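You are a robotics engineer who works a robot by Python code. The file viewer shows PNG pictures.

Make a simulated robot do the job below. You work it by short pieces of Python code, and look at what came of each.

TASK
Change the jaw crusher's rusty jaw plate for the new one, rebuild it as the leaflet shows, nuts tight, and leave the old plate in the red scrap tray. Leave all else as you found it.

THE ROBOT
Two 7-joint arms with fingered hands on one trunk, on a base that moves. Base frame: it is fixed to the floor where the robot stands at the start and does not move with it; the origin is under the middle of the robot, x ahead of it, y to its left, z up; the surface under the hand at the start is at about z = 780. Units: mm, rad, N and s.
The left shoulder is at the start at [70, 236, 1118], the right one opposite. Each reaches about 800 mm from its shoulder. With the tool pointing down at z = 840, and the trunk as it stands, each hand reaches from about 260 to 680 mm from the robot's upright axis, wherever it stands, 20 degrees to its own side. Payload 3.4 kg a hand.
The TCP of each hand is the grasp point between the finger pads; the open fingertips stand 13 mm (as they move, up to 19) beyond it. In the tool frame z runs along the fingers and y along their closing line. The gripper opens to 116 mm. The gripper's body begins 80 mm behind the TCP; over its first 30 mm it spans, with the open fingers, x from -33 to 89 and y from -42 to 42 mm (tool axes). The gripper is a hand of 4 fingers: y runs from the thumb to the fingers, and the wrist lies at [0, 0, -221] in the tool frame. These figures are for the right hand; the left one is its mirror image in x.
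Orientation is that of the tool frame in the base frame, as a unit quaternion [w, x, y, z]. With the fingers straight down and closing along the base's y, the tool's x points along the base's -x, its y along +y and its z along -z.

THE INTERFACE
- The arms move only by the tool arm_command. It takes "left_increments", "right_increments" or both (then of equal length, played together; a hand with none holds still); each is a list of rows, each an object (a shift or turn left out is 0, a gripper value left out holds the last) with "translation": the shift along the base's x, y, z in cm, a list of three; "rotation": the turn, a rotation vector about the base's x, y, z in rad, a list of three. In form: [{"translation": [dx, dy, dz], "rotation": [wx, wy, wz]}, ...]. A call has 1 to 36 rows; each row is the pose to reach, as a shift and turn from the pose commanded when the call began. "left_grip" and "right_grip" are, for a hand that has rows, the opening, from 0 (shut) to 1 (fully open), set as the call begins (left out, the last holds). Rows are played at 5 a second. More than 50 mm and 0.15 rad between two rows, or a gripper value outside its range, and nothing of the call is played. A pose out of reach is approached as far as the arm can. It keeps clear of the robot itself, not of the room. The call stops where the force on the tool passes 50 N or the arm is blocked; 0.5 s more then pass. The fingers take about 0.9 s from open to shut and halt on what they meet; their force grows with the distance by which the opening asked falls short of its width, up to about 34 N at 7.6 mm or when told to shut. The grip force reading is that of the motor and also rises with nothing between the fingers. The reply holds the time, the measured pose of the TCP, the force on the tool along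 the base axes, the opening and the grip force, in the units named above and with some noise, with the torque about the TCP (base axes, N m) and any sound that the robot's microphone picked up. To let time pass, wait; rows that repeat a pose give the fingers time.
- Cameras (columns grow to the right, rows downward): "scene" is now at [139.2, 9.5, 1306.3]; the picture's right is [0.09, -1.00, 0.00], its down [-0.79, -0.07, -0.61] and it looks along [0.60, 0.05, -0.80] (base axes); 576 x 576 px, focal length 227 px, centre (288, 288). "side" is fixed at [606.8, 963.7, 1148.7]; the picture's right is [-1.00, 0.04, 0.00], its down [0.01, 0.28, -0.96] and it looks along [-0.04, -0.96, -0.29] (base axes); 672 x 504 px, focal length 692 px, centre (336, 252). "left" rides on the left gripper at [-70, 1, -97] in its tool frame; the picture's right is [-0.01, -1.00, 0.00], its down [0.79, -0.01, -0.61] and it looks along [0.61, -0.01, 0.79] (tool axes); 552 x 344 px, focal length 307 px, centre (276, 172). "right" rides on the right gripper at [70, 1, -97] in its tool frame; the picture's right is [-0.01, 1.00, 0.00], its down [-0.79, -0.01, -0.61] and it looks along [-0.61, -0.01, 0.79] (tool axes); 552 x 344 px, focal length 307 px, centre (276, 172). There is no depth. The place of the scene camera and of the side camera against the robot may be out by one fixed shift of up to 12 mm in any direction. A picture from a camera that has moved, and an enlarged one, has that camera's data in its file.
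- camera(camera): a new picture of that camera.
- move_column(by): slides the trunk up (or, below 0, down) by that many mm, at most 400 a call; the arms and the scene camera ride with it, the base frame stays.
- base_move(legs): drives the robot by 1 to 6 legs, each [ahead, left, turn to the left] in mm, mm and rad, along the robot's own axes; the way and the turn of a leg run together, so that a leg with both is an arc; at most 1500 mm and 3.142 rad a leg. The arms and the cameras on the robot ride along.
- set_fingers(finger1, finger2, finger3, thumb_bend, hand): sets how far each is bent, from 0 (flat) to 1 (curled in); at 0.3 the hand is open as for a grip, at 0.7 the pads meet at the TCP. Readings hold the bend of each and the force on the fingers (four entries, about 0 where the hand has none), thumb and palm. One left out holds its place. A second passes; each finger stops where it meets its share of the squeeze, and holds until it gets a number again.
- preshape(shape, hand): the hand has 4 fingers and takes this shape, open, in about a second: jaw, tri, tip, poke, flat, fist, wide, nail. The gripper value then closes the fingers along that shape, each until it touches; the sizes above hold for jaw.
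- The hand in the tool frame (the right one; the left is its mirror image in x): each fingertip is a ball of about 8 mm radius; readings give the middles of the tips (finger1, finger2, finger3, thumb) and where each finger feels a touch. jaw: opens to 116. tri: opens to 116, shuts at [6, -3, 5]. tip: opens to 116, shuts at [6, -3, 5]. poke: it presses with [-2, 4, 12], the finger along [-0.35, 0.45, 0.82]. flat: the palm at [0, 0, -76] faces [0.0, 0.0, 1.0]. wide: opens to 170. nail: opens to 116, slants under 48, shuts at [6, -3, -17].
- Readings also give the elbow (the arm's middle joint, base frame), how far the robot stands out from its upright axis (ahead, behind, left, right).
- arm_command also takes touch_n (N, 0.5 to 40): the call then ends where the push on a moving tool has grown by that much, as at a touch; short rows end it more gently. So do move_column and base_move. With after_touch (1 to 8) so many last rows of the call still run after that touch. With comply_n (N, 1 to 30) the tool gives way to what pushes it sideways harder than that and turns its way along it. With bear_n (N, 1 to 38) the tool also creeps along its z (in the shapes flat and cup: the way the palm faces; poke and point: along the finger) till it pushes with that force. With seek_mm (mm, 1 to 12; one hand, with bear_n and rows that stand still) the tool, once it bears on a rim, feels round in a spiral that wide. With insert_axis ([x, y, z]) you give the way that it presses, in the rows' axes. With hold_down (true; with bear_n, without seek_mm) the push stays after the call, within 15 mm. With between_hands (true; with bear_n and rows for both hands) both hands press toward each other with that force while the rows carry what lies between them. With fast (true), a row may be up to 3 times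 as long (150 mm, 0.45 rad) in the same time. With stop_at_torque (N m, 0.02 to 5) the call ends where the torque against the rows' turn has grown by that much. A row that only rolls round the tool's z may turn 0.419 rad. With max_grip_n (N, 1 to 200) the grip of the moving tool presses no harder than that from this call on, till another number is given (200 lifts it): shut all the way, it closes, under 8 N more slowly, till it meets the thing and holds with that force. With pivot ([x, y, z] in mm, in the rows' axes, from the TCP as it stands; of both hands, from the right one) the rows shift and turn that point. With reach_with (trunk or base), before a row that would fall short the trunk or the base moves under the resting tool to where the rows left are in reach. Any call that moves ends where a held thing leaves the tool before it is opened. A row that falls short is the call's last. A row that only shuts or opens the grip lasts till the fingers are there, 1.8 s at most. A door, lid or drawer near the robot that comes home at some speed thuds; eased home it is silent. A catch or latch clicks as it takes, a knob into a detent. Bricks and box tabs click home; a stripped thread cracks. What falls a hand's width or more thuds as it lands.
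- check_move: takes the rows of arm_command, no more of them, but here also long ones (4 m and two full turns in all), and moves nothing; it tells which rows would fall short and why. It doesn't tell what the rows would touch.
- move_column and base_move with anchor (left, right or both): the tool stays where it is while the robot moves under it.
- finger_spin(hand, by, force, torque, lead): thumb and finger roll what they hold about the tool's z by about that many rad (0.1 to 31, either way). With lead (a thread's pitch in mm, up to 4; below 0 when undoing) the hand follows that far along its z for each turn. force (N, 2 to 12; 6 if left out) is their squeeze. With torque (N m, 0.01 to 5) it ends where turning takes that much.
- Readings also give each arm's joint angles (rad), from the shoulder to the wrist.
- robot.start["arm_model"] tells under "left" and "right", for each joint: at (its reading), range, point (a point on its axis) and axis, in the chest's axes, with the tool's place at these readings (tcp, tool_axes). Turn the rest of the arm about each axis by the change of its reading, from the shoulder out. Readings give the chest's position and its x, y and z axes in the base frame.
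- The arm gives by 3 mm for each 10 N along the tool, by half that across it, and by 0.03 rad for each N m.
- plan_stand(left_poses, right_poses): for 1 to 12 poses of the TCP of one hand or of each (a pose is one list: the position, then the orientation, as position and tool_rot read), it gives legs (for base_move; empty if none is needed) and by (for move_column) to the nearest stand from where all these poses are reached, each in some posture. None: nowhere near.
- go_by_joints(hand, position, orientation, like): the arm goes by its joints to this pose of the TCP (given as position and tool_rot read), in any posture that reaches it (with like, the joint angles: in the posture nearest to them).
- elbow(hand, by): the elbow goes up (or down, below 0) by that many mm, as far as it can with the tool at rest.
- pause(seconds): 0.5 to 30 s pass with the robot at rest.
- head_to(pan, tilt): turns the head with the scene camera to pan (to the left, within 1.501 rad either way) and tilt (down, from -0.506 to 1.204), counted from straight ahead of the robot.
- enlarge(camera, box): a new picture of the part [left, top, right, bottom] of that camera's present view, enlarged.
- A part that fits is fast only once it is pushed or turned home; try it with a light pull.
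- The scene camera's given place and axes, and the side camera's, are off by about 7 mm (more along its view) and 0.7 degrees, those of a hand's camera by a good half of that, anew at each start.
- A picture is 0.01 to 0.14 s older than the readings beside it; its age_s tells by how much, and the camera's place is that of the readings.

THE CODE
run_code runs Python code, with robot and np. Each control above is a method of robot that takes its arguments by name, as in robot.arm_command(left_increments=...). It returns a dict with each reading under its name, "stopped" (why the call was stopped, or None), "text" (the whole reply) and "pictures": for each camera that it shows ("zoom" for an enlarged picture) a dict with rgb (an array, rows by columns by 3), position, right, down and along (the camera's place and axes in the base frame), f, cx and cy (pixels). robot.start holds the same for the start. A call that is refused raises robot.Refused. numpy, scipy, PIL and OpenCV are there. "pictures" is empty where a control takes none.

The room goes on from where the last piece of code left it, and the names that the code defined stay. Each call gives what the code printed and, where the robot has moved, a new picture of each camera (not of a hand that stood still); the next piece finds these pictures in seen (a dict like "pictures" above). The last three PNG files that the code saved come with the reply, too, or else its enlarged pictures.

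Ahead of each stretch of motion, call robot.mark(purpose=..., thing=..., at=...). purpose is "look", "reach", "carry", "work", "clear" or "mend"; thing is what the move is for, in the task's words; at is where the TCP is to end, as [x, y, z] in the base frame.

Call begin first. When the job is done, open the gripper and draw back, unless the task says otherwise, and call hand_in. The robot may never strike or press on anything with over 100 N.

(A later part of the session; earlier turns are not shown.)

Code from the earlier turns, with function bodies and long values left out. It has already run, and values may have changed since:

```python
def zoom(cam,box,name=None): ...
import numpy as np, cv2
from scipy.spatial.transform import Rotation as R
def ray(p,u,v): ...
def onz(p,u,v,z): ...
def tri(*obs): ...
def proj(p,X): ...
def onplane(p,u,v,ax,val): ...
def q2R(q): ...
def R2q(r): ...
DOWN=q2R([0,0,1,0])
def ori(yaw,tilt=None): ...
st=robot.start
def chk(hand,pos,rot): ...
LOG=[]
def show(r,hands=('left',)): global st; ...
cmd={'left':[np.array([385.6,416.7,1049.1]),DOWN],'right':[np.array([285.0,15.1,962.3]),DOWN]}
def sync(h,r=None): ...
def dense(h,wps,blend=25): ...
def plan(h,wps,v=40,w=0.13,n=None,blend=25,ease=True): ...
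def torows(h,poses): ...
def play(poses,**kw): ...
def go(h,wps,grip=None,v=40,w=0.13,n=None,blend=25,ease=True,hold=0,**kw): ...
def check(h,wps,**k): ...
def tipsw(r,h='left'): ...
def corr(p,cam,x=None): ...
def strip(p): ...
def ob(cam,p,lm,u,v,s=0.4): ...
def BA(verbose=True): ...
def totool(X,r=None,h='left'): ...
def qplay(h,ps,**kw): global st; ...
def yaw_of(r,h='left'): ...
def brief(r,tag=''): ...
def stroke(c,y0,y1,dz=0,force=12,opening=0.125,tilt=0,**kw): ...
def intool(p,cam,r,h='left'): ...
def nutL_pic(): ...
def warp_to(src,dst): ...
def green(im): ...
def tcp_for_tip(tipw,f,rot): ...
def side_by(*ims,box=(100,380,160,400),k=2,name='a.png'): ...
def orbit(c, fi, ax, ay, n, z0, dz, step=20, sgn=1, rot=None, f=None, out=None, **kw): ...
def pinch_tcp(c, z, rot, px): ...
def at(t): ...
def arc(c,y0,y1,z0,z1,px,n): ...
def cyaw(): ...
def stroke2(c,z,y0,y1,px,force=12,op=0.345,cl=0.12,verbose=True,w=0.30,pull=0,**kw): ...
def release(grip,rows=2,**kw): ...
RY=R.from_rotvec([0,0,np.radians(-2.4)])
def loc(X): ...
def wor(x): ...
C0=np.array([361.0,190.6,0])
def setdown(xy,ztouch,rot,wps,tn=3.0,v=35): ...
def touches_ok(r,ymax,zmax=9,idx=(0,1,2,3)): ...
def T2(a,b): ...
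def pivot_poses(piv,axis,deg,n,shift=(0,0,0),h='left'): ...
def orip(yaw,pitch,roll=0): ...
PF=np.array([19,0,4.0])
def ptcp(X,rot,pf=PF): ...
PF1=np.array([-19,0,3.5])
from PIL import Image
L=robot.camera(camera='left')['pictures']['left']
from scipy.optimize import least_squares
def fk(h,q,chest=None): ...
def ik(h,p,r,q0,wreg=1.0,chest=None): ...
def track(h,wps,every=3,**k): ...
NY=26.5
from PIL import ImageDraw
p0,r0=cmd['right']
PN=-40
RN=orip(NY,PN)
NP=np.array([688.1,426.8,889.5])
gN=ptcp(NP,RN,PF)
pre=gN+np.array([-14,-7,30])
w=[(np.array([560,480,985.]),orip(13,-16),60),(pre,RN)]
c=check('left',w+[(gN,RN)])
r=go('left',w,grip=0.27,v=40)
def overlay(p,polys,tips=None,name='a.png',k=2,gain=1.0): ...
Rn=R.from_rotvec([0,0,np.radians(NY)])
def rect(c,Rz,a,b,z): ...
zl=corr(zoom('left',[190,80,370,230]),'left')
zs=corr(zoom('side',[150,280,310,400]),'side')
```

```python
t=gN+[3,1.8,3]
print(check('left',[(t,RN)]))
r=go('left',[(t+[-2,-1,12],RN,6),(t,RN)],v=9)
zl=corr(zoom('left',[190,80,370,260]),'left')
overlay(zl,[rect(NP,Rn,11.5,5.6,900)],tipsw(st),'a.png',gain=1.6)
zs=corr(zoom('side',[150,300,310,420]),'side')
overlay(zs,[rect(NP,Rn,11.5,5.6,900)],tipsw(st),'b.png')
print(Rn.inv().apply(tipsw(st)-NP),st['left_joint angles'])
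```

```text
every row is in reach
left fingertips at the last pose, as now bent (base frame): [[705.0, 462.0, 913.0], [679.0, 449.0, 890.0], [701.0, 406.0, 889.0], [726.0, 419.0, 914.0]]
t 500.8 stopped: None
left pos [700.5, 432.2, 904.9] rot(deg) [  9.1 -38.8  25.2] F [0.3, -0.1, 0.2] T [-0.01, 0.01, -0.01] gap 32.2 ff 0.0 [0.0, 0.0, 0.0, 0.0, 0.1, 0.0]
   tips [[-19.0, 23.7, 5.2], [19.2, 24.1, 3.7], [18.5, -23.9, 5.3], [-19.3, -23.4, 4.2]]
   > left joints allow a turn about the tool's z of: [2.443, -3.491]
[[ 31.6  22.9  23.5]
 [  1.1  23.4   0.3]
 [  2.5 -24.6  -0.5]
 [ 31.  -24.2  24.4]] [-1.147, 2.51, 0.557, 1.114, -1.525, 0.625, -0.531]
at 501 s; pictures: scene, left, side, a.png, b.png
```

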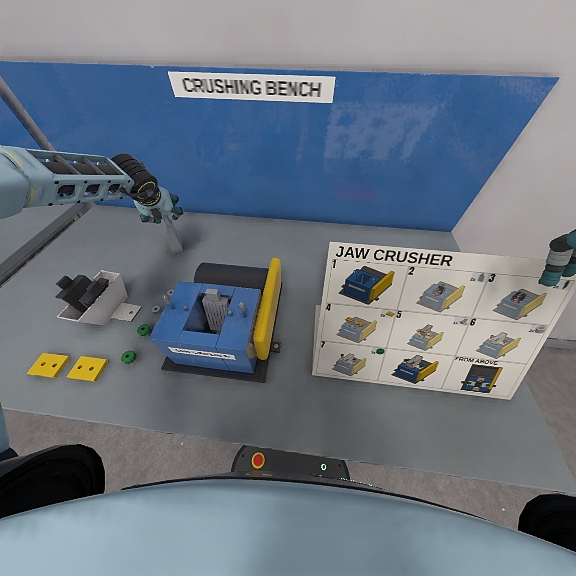

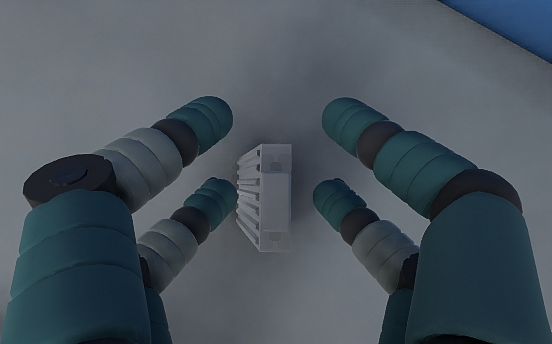

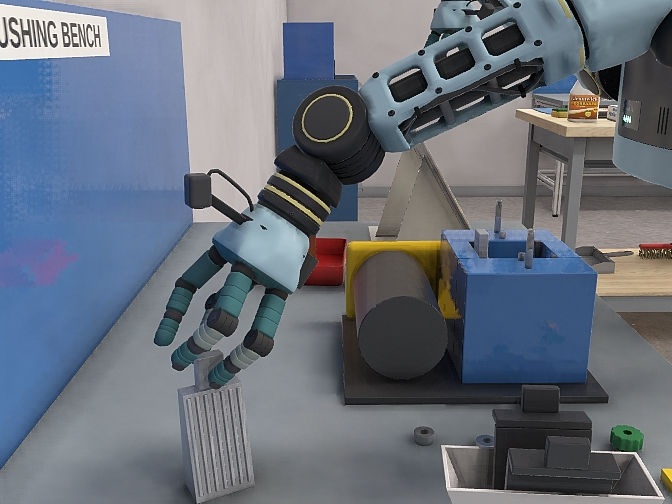

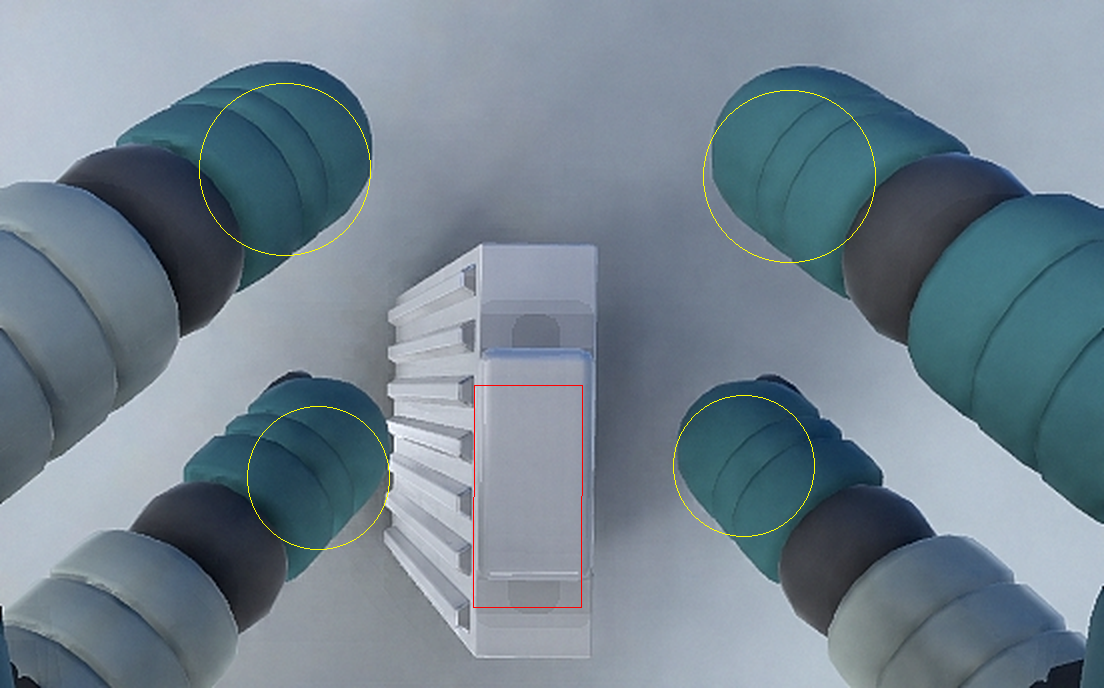

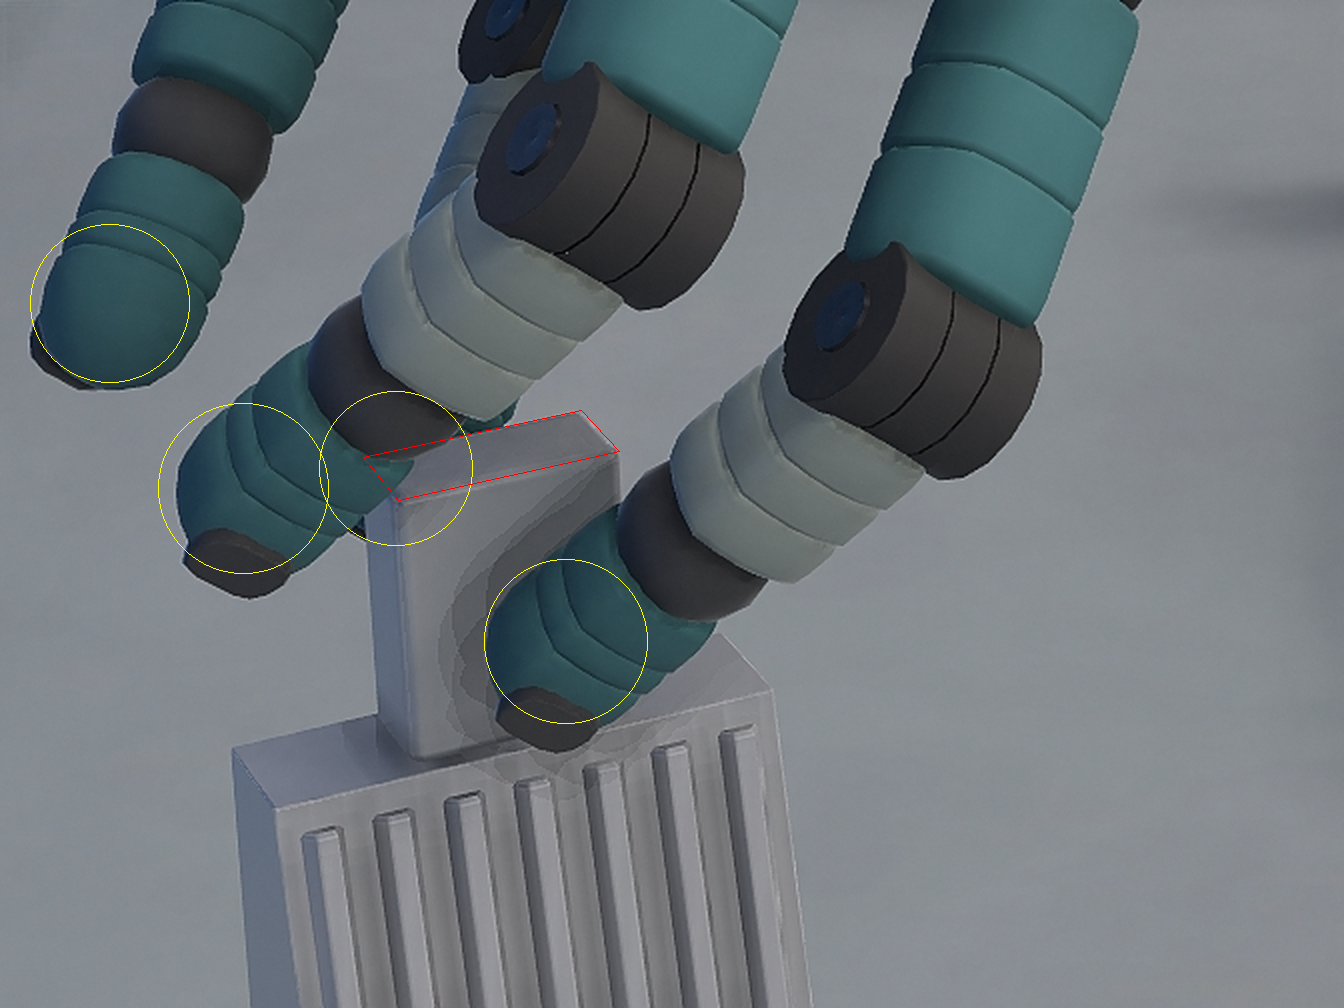

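```python
p0,r0=cmd['left']
r=qplay('left',[(p0.copy(),r0)]*5,left_grip=0.0,max_grip_n=200);brief(r);print(r.get('left_touch'),r['left_finger_force'],r['left_fingertips'])
NEW1=corr(robot.camera(camera='left')['pictures']['left'],'left')
zoom('left',[190,80,370,260],'a.png');zoom('side',[150,300,310,420],'b.png');
```

```text
t 503.2 [700.9 432.  904.4] yaw 26.2 F [2.5, -2.0, -0.8] T [-0.01, -0.05, -0.01] gap 3.7 [0.0, 28.9, 31.0, 0.1, 0.0, 0.0]   
[None, [18.8, 6.7, 3.7], [19.0, -5.7, 3.8], None] 34.2 [[-19.0, 5.2, 3.3], [19.7, 12.0, 3.8], [18.1, -8.5, 3.9], [-17.1, -3.4, 2.1]]
at 503 s; pictures: scene, left, side, a.png, b.png
```

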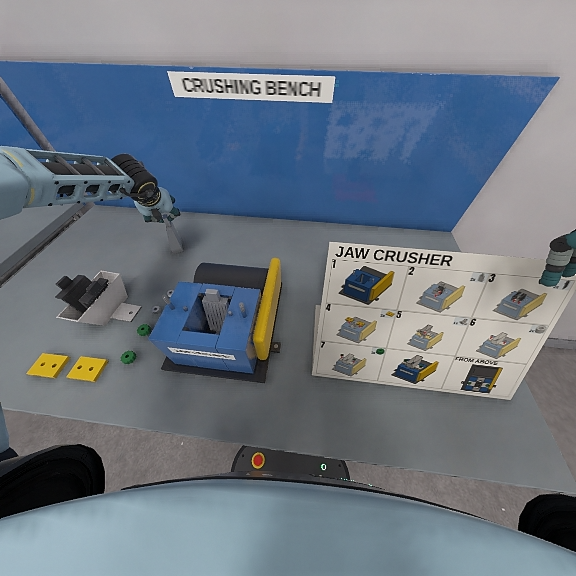

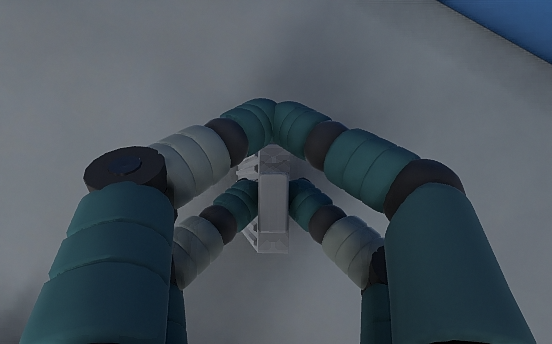

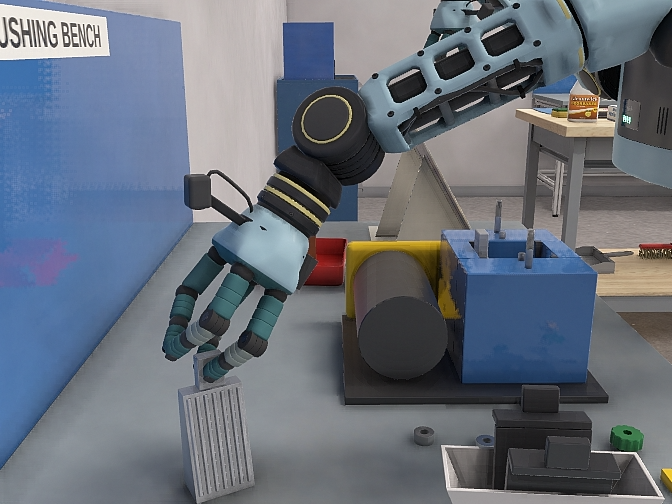

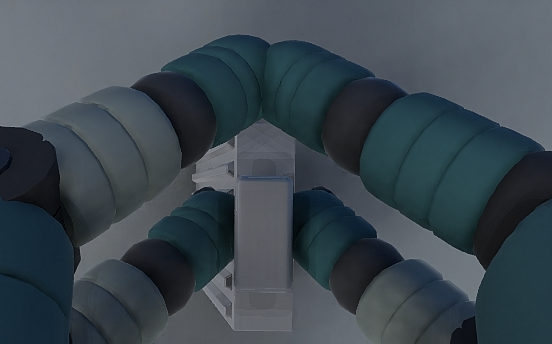

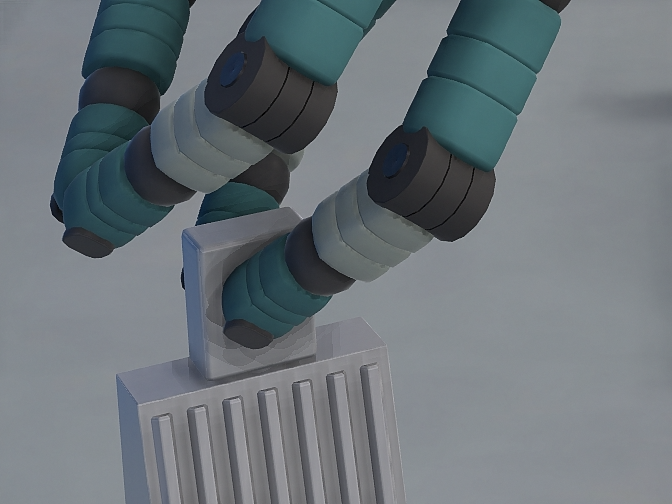

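```python
RI=orip(-92.4,PN)
def W(x,y,z): return np.r_[wor([x,y,0])[:2],z]
seatN=ptcp(W(-36.5,0,929.5),RI,PF)
robot.mark(purpose='carry',thing='new jaw plate',at=[float(x) for x in seatN])
p0,r0=cmd['left']
w=[(p0+[-3,-1.5,45],r0,25),(np.array([600,365,1075.]),orip(-12,PN),60),(np.array([450,235,1108.]),orip(-62,PN),50),(ptcp(W(-24,0,1092),RI,PF),orip(-90,PN),20),(ptcp(W(-24,0,1046),RI,PF),RI)]
c=check('left',w+[(seatN,RI)],v=60,w=0.2);print(c)
if 'every row' in c: r=go('left',w,v=30,w=0.11)
print(r['left_joint angles'],loc(tipsw(r)))
zs1=corr(zoom('side',[440,90,620,270],'a.png'),'side');zc1=corr(zoom('scene',[150,230,270,350],'b.png'),'scene')
```

```text
every row is in reach
left fingertips at the last pose, as now bent (base frame): [[327.0, 162.0, 952.0], [335.0, 190.0, 927.0], [314.0, 191.0, 927.0], [318.0, 164.0, 952.0]]
t 508.5 stopped: None
left pos [335.3, 177.3, 1055.6] rot(deg) [-32.1 -30.6 -88.1] F [0.3, 0.0, -10.8] T [-0.13, 0.08, 0.05] gap 3.7 ff 34.2 [0.0, 29.9, 29.7, 0.0, 0.0, 0.0]
   tips [[-19.0, 5.2, 3.3], [19.7, 12.0, 3.8], [18.1, -8.5, 3.9], [-17.1, -3.4, 2.1]]
   > left_touch: [-, [18.7, 7.1, 4.1], [18.9, -5.7, 4.3], -]
   > left joints allow a turn about the tool's z of: [0.524, -6.283]
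[-0.435, 1.674, 0.784, 2.257, -0.757, 1.3, -2.423] [[ -19.8  -31.  1065.2]
 [ -13.2   -1.6 1040. ]
 [ -33.7   -3.  1041. ]
 [ -28.4  -28.8 1065. ]]
at 509 s; pictures: scene, left, side, a.png, b.png
```

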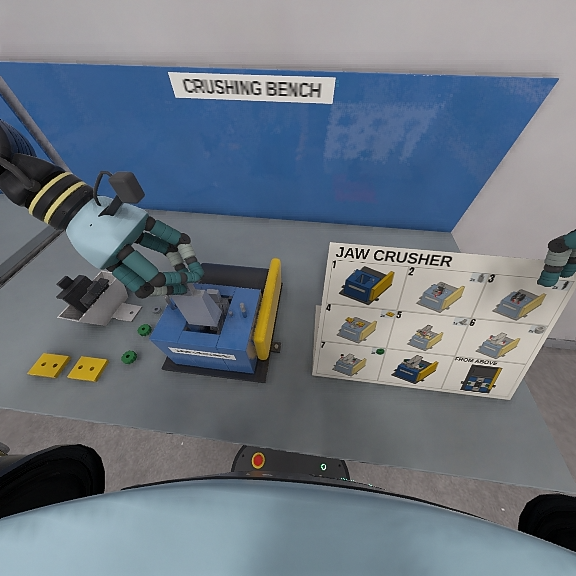

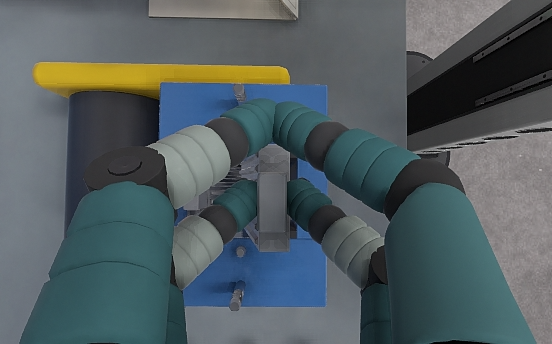

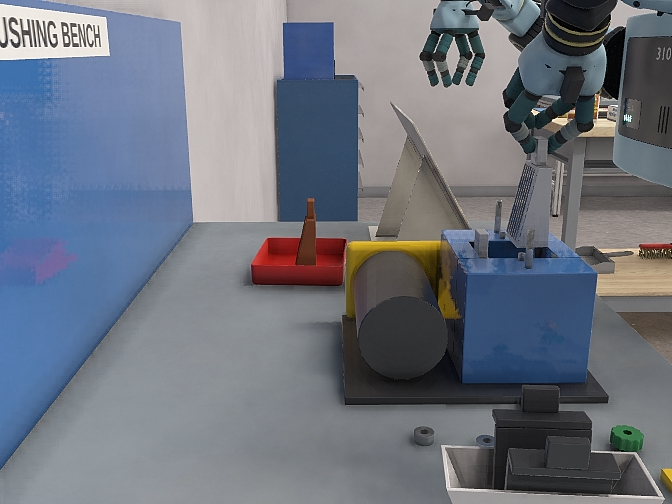

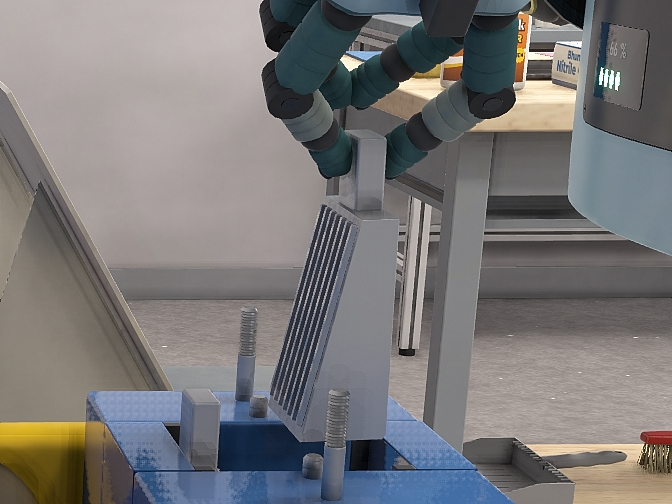

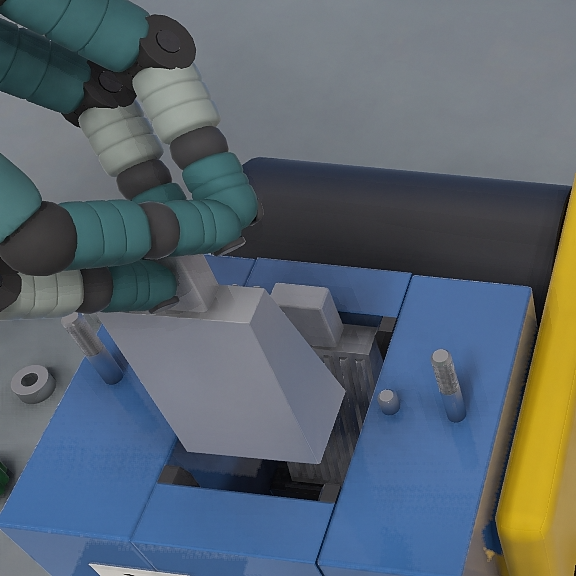

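```python
def fitpose(obs,x0,wr=0.0):
    def f(x):
        Rr=R.from_rotvec(x[3:]);return np.concatenate([proj(p,wor(x[:3]+Rr.apply(m)))-uv for p,m,uv in obs]+[wr*(x-x0)])
    s=least_squares(f,x0);return s.x,f(s.x)[:2*len(obs)]
print(C0)
hw=26.5
obs=[(zc1,(0,hw,0),(186,451)),(zc1,(0,-hw,0),(321,462)),(zc1,(33,-hw,0),(345,394)),(zc1,(0,-hw,92),(251,322)),(zc1,(14.4,-hw,92),(264,290)),
     (zs1,(0,hw,0),(385,439)),(zs1,(33,hw,0),(302,441)),(zs1,(0,hw,92),(399,219)),(zs1,(14.4,hw,92),(362,220))]
x,res=fitpose(obs,np.array([-33,0,932,0,0,0.]));print(x[:3],np.degrees(x[3:]),res)
for n,uv in dict(nl=(158,484),nr=(335,504),fr=(396,318)).items(): print(n,loc(onz(zc1,*uv,919)))
zc2=corr(zoom('scene',[178,315,228,340],'a.png'),'scene')
zl=corr(zoom('left',[190,120,370,320],'b.png'),'left')
```

```text
[361.  190.6   0. ]
[-33.7  -1.6 927.9] [-0.1  1.3  0.8] [ 2.4 -0.2 -1.3  1.8 -0.7 -1.4 -1.   1.1  1.  -1.6 -1.2  1.5  1.5  1.7 -0.3 -1.5  0.4 -1.5]
nl [-45.3  36.  919. ]
nr [-45.2 -35.8 919. ]
fr [ 44.1 -35.4 919. ]
at 509 s; pictures: a.png, b.png
```

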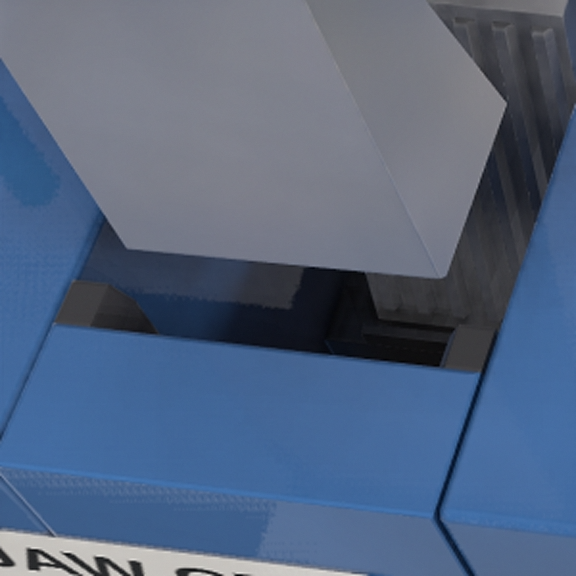

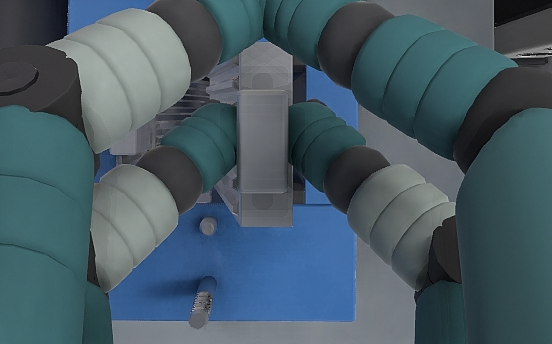

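```python
p0,r0=cmd['left']
r1=R.from_rotvec([0,0,np.radians(-0.6)])*r0
a=p0+RY.apply([-7.6,1.6,-3])
r=go('left',[(a,r1,2),(a+[0,0,-28],r1)],v=4,ease=False,touch_n=5)
zs1=corr(zoom('side',[440,110,620,290],'a.png'),'side');zc1=corr(zoom('scene',[160,260,250,350],'b.png'),'scene')
```

```text
t 511.2 stopped: None
left pos [327.2, 179.3, 1025.8] rot(deg) [-32.1 -30.3 -88.5] F [0.0, 0.1, -11.2] T [-0.15, 0.06, 0.01] gap 3.7 ff 34.3 [0.1, 30.1, 29.6, 0.1, 0.0, 0.0]
   tips [[-19.0, 5.2, 3.3], [19.7, 12.0, 3.8], [18.1, -8.5, 3.9], [-17.1, -3.4, 2.1]]
   > left_touch: [-, [17.7, 7.5, 3.4], [20.0, -4.5, 3.9], -]
   > left joints allow a turn about the tool's z of: [0.524, -5.411]
at 511 s; pictures: scene, left, side, a.png, b.png
```

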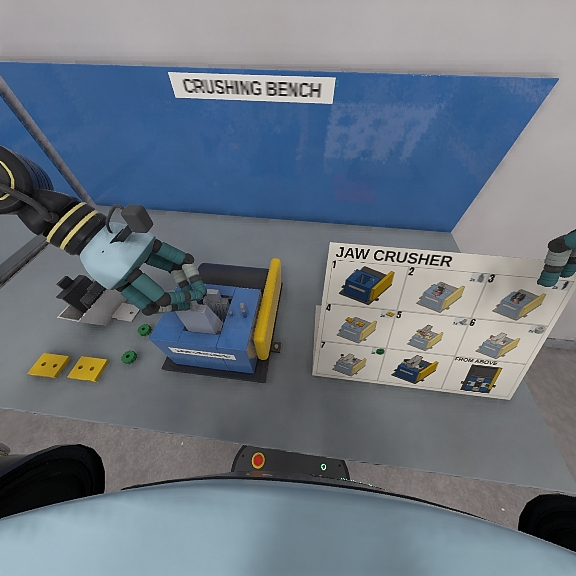

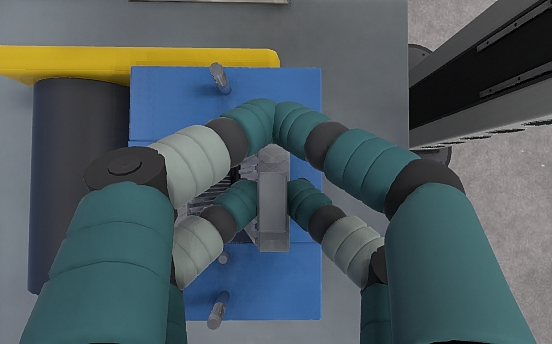

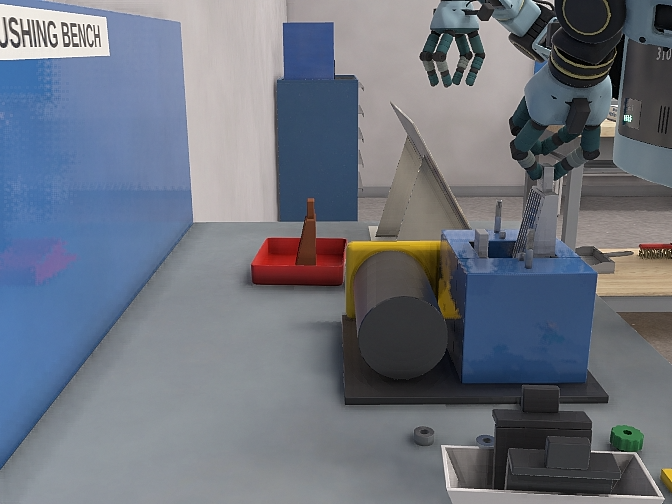

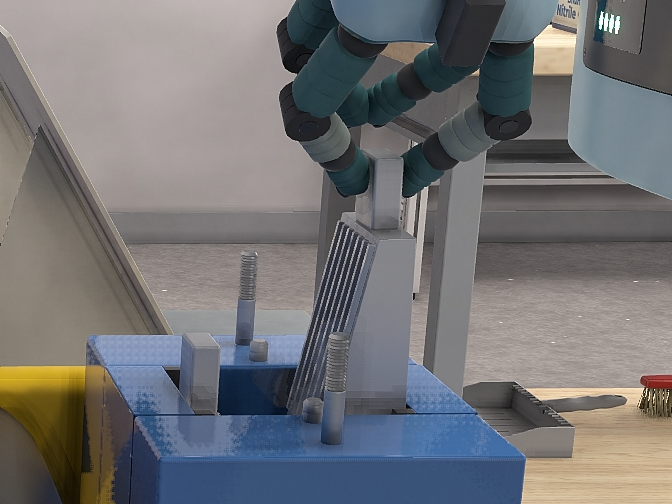

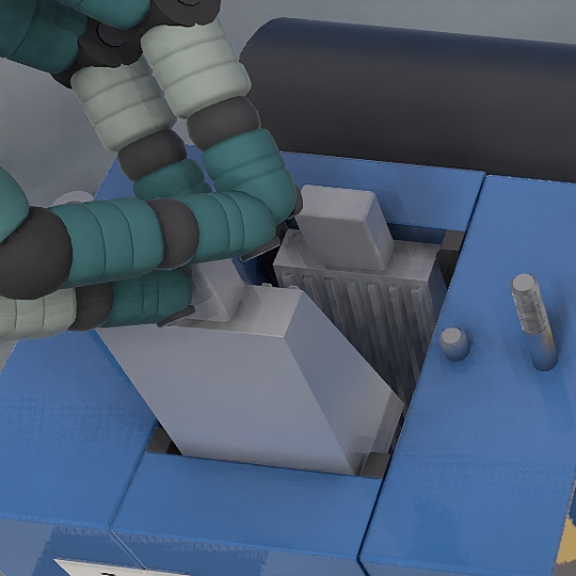

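```python
p0,r0=cmd['left']
a=p0+RY.apply([-3.8,0,-40])
r=go('left',[(a,r0,10),(a+[0,0,-30],r0)],v=12)
if not r['stopped'] and r['left_contact_force'][2]<-5:
    r=go('left',[(a+[0,0,-46],r0)],v=2.5,ease=False,touch_n=8)
print(loc(tipsw(r)))
zs1=corr(zoom('side',[460,180,600,285],'a.png'),'side');zl=corr(zoom('left',[130,100,410,300],'b.png'),'left')
```

```text
t 513.2 stopped: None
left pos [324.7, 179.4, 955.3] rot(deg) [-32.2 -30.2 -88.5] F [1.1, 0.2, -10.3] T [-0.13, 0.02, -0.01] gap 3.7 ff 34.1 [0.1, 30.1, 29.5, 0.0, 0.0, 0.1]
   tips [[-19.0, 5.2, 3.3], [19.7, 12.0, 3.8], [18.1, -8.5, 3.9], [-17.1, -3.4, 2.1]]
   > left_touch: [-, [18.9, 7.1, 4.2], [19.4, -4.7, 3.5], -]
   > left joints allow a turn about the tool's z of: [0.349, -5.411]
t 515.4 stopped: stopped in row 7 (left hand): the force on the tool changed by as much as was asked; the commanded pose now lies on the row's line, as far along as the tool got
left pos [323.6, 177.3, 946.3] rot(deg) [-32.  -30.1 -88.6] F [-0.5, -2.7, 2.8] T [-0.02, -0.01, -0.01] gap 3.8 ff 34.3 [0.0, 32.0, 32.0, 0.0, 0.0, 0.1]
   tips [[-19.0, 5.2, 3.3], [19.7, 12.0, 3.8], [18.1, -8.5, 3.9], [-17.1, -3.4, 2.1]]
   > left_touch: [-, [18.7, 7.0, 3.7], [18.9, -5.4, 4.1], -]
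   > left joints allow a turn about the tool's z of: [0.524, -5.411]
   > stopped in row 7 (left hand): the force on the tool changed by as much as was asked; the commanded pose now lies on the row's line, as far along as the tool got
[[-31.7 -31.7 955.8]
 [-24.8  -2.1 930.8]
 [-45.3  -3.3 931.8]
 [-40.3 -29.4 955.6]]
at 515 s; pictures: scene, left, side, a.png, b.png
```

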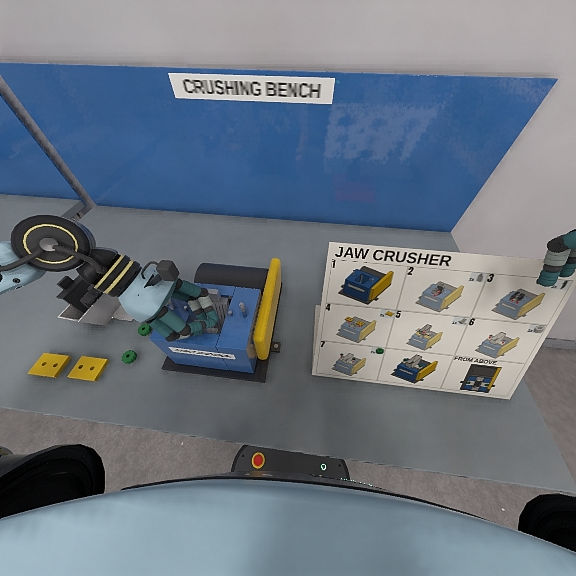

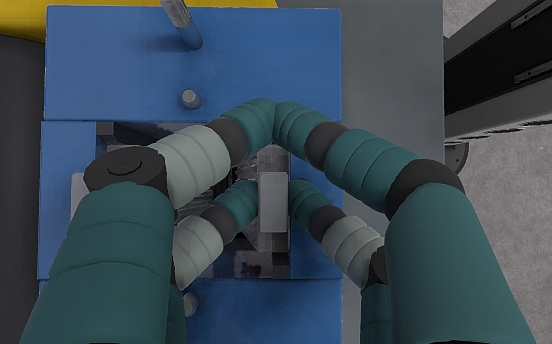

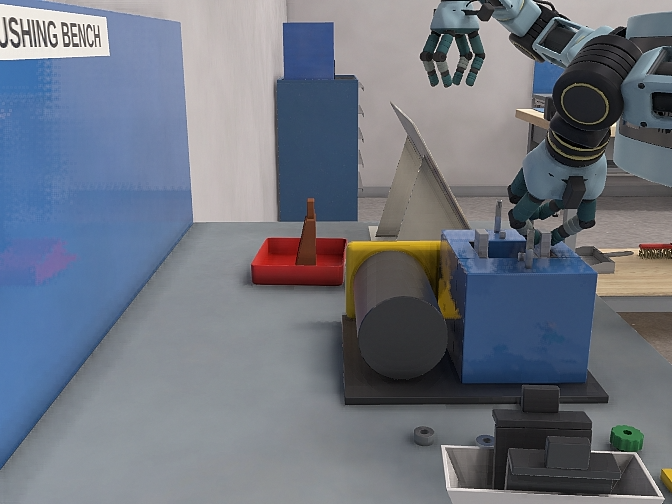

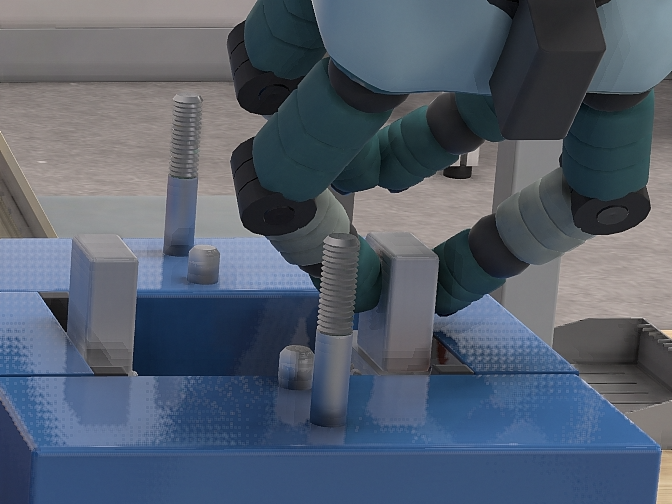

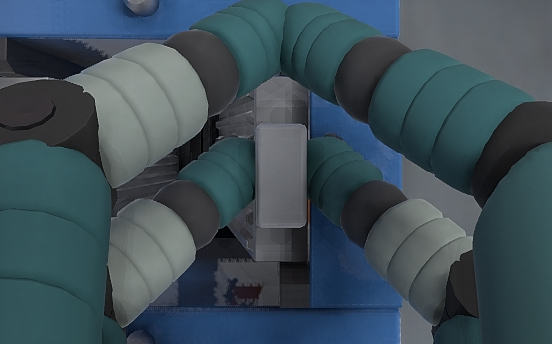

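```python
robot.mark(purpose='clear',thing='new jaw plate',at=[330,200,1010])
r=release(0.22,rows=2)
zs=corr(zoom('side',[430,370,672,504],'a.png'),'side')
zoom('left',[130,100,410,300],'b.png');
```

```text
release t 516.5 [322.6 179.1 945. ] yaw -92.7 F [0.0, 1.0, -0.1] T [-0.03, 0.02, -0.04] gap 24.5 [0.0, 0.0, 0.0, 0.1, 0.1, 0.0]
at 517 s; pictures: scene, left, side, a.png, b.png
```

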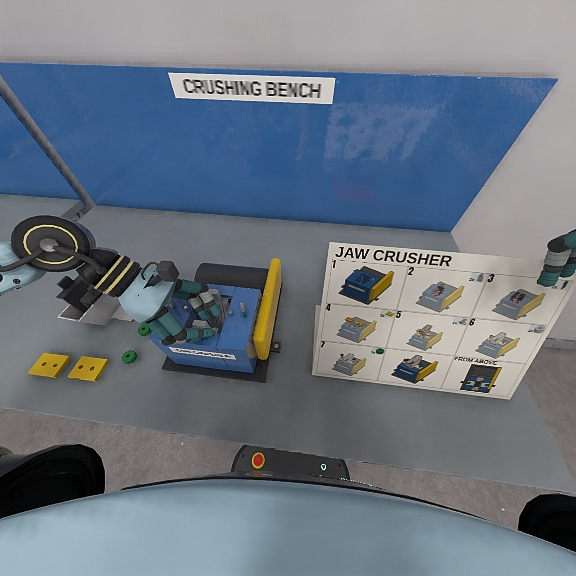

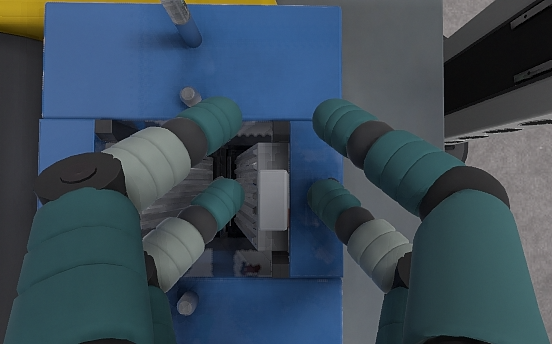

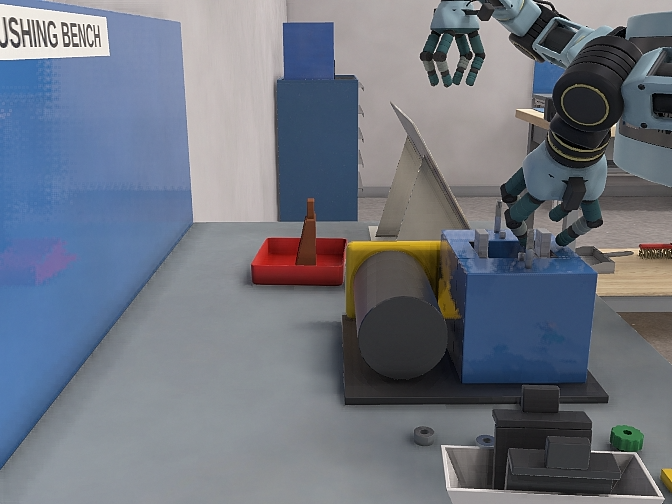

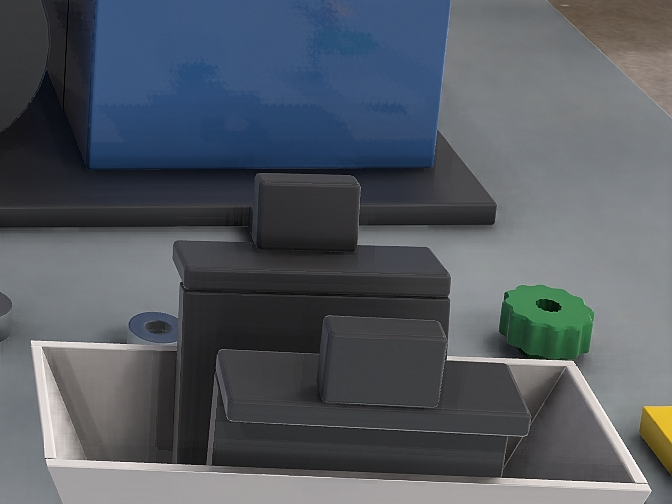

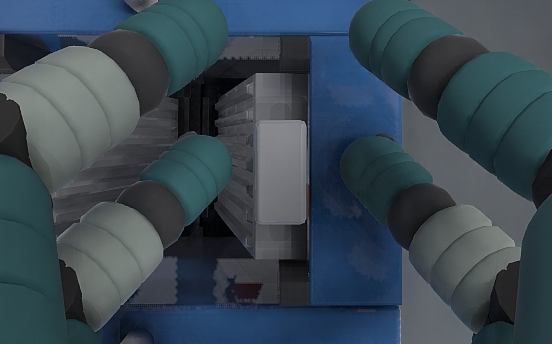

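```python
Lc=corr(L,'left')
a=np.clip(L['rgb'][20:180,230:552].astype(float)*2.0,0,255).astype('uint8')
Image.fromarray(a).resize((a.shape[1]*4,a.shape[0]*4),Image.LANCZOS).save('a.png')
ZH=corr(zoom('side',[485,378,615,475]),'side')
Image.fromarray(np.clip(ZH['rgb']*1.8,0,255).astype('uint8')).resize((1344,1008),Image.LANCZOS).save('b.png')
```

```text
at 517 s; pictures: a.png, b.png
```

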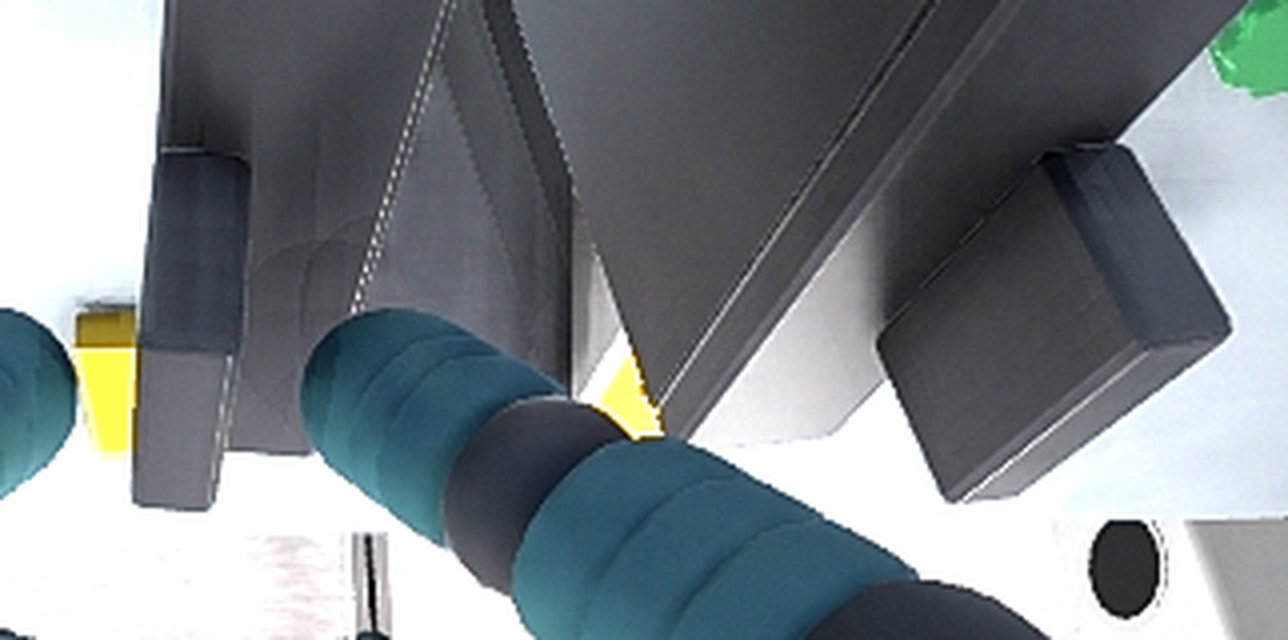

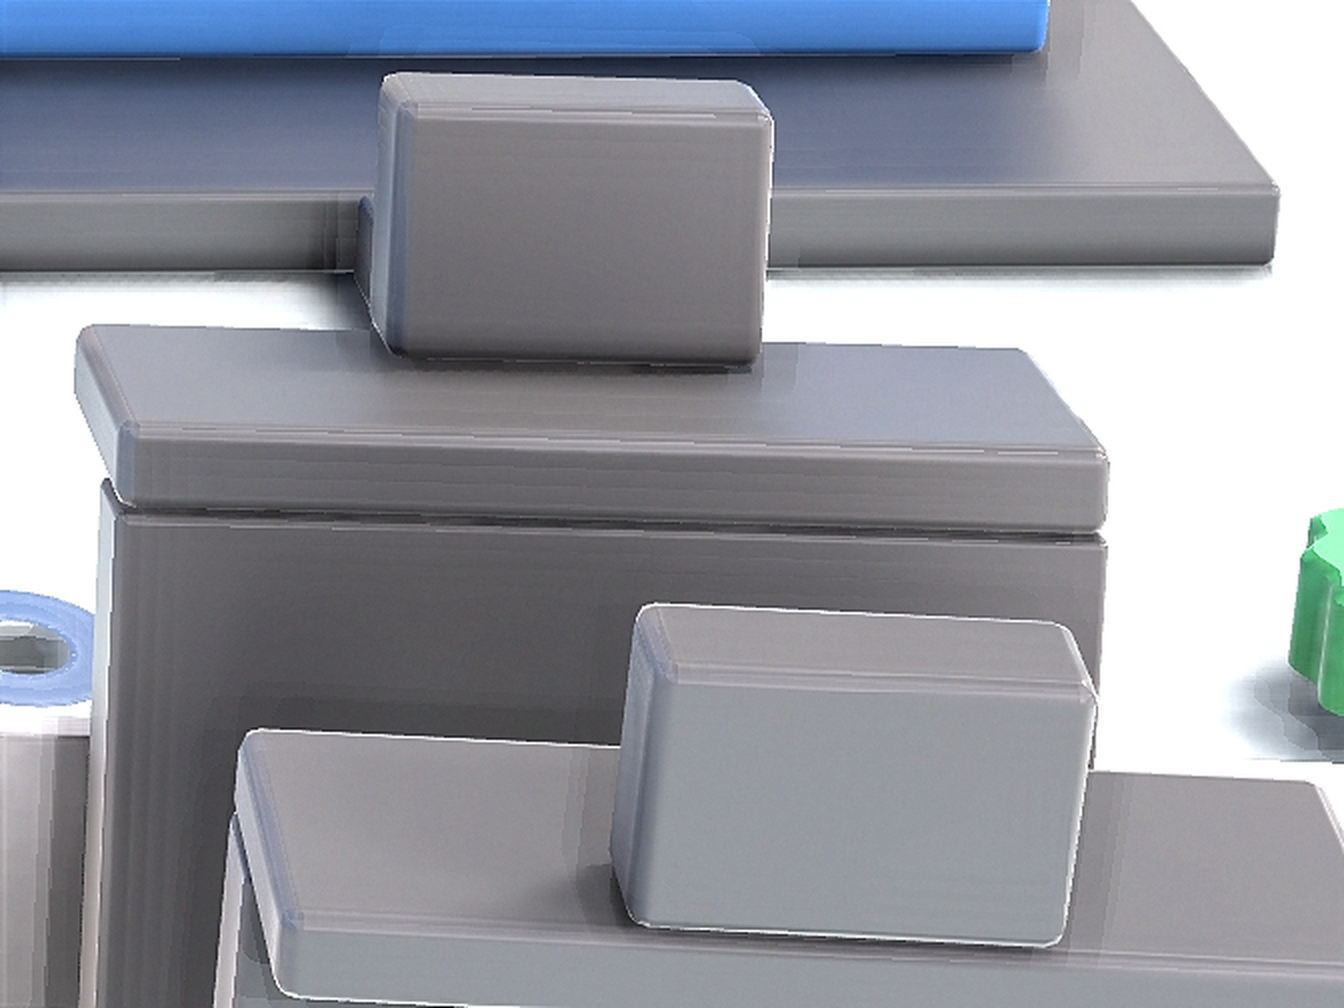

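```python
def fitw(obs,x0):
    def f(x):
        Rr=R.from_rotvec(x[3:]);return np.concatenate([(proj(p,x[:3]+Rr.apply(m))-uv)*((x[:3]-p['position'])@p['along'])/p['f'] for p,m,uv in obs])
    s=least_squares(f,x0);return s.x,f(s.x)
def zz(u,v): return (u/2,v/2)
def ll(u,v): return (230+u/4,20+v/4)
oR=[(ZH,(14,-4,0),zz(640,600)),(ZH,(-14,-4,0),zz(1070,622)),(ZH,(14,4,0),zz(668,675)),(ZH,(-14,4,0),zz(1100,695)),(ZH,(14,4,-20),zz(632,928)),(ZH,(-14,4,-20),zz(1062,948)),
    (Lc,(14,4,0),ll(138,350)),(Lc,(14,-4,0),ll(238,352)),(Lc,(-14,4,0),ll(133,508)),(Lc,(-14,-4,0),ll(214,511)),(Lc,(14,4,-20),ll(158,150)),(Lc,(14,-4,-20),ll(250,155))]
oL=[(ZH,(14,-4,0),zz(384,70)),(ZH,(-14,-4,0),zz(750,80)),(ZH,(14,4,0),zz(408,108)),(ZH,(-14,4,0),zz(775,117)),(ZH,(14,4,-20),zz(395,358)),(ZH,(-14,4,-20),zz(762,368)),
    (Lc,(14,4,0),ll(1150,350)),(Lc,(14,-4,0),ll(1235,328)),(Lc,(-14,4,0),ll(953,505)),(Lc,(14,4,-20),ll(1040,155)),(Lc,(14,-4,-20),ll(1125,143)),(Lc,(-14,4,-20),ll(877,345))]
xR,e=fitw(oR,np.array([434,569,897,0,0,0.]));print(xR[:3],R.from_rotvec(xR[3:]).as_euler('ZYX',degrees=True),e)
xL,e=fitw(oL,np.array([425,492,897,0,0,0.]));print(xL[:3],R.from_rotvec(xL[3:]).as_euler('ZYX',degrees=True),e)
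for l in LOG:
    if 440<l['time']<468: print(l['time'],l['left_position'],np.degrees((q2R(l['left_tool_rot'])*DOWN.inv()).as_euler('ZYX')),l['left_contact_force'],l['left_finger_gap'])
```

```text
[431.6 569.8 898.2] [-6.4 -1.3 -4.4] [-0.2 -0.2  0.4 -0.2 -0.2 -0.2  0.7  0.1 -0.4  0.1  0.2  0.4 -0.4 -0.3  0.   0.2  0.3  0.4  0.3  0.7 -0.2 -0.7  0.2 -0.4]
[423.9 490.7 896.3] [-2.2 -1.7  9.3] [-0.2 -0.1 -0.  -0.2  0.2 -0.4  0.7 -0.4 -0.1  0.3  0.3  0.1 -0.5 -0.1  0.8  0.3 -0.2  0.4 -0.4 -0.5  0.3 -0.8 -0.1 -0.4]
441.9 [377.9, 172.3, 992.3] [-2.5  0.   0.2] [-0.2, -0.2, 0.6] 7.1
444.1 [346.3, 176.1, 966.6] [-2.7 29.  -0.3] [0.1, 0.1, 0.2] 15.8
446.0 [347.9, 172.3, 948.5] [-2.7 29.1 -0.2] [0.2, 0.3, 0.2] 15.8
447.4 [347.4, 171.8, 948.8] [-2.7 29.1 -0.3] [-0.6, -2.1, -1.1] 0.0
447.4 [347.4, 171.8, 948.8] [-2.7 29.1 -0.3] [-0.6, -2.1, -1.1] 0.0
450.0 [347.1, 174.2, 1019.4] [-2.1 28.9  0.2] [-0.2, -1.2, -4.7] 0.0
451.9 [349.7, 172.3, 1057.8] [-1.8 28.9  0.5] [-1.3, -0.2, -5.2] 0.0
457.4 [412.7, 561.0, 983.3] [-5.5 29.   0.1] [-1.1, 0.1, -5.7] 0.0
459.8 [415.1, 553.5, 918.1] [-10.1  28.7  -0.2] [0.1, 0.5, -4.0] 0.0
461.6 [415.3, 554.5, 909.6] [-10.2  28.6  -0.3] [-0.7, 0.4, -3.7] 0.0
463.1 [417.9, 566.0, 907.5] [-10.1  28.4  -0.5] [1.6, -1.2, 1.8] 0.0
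464.1 [417.1, 570.0, 907.9] [-5.7 28.6 -0.3] [-1.3, -1.5, 2.3] 0.0
467.1 [418.1, 570.7, 906.6] [-5.5 28.6 -0.2] [0.9, 0.2, -0.3] 20.5
at 517 s; pictures: none, as the robot has not moved
```

```python
RtR=R.from_rotvec(xR[3:]);PrR=xR[:3]+RtR.apply([0,0,-8.5])
p0,r0=cmd['left']
for pit in (29,27,25):
    RC=orip(-6.4,pit);gC=ptcp(PrR,RC,PF1)
    w=[(p0+[0,12,55],r0,25),(np.array([375,330,1030.]),orip(-52,-12),70),(gC+[0,-25,75],orip(-10,pit-4),40),(gC+[0,0,26],RC)]
    c=check('left',w+[(gC,RC)],v=45,w=0.15);print(pit,gC,c.split('\n')[0])
    if 'every row' in c: break
robot.mark(purpose='reach',thing='right cheek plate',at=[float(x) for x in gC])
if 'every row' in c:
    r=go('left',w,v=40,grip=0.19)
    print(r['left_joint angles'],cmd['left'][0])
    def box(x,a=14,b=4,z=0):
        Rr=R.from_rotvec(x[3:]);return [x[:3]+Rr.apply([sx*a,sy*b,z]) for sx,sy in((1,1),(1,-1),(-1,-1),(-1,1))]
    zl=corr(zoom('left',[170,0,390,170]),'left');overlay(zl,[box(xR)],tipsw(st),'a.png',gain=1.8)
    zs=corr(zoom('side',[500,370,640,475]),'side');overlay(zs,[box(xR),box(xL)],tipsw(st),'b.png',gain=1.4)
    zoom('scene',[175,275,255,355],'c.png')
```

```text
29 [416.9 570.8 902. ] every row is in reach
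t 520.8 stopped: None
left pos [417.9, 573.4, 927.2] rot(deg) [ 1.6 28.7 -6.5] F [0.3, 0.3, 0.1] T [0.01, 0.01, -0.04] gap 21.5 ff 0.2 [0.0, 0.1, 0.0, 0.0, 0.0, 0.1]
   tips [[-18.4, 19.7, 5.0], [19.0, 17.5, 3.5], [19.5, -18.8, 5.0], [-18.3, -18.9, 4.5]]
   > left joints allow a turn about the tool's z of: [0.873, -5.236]
[-1.122, 2.276, 0.466, 0.775, -1.035, 1.758, -2.039] [416.9 570.8 928. ]
at 521 s; pictures: scene, left, side, a.png, b.png, c.png
```

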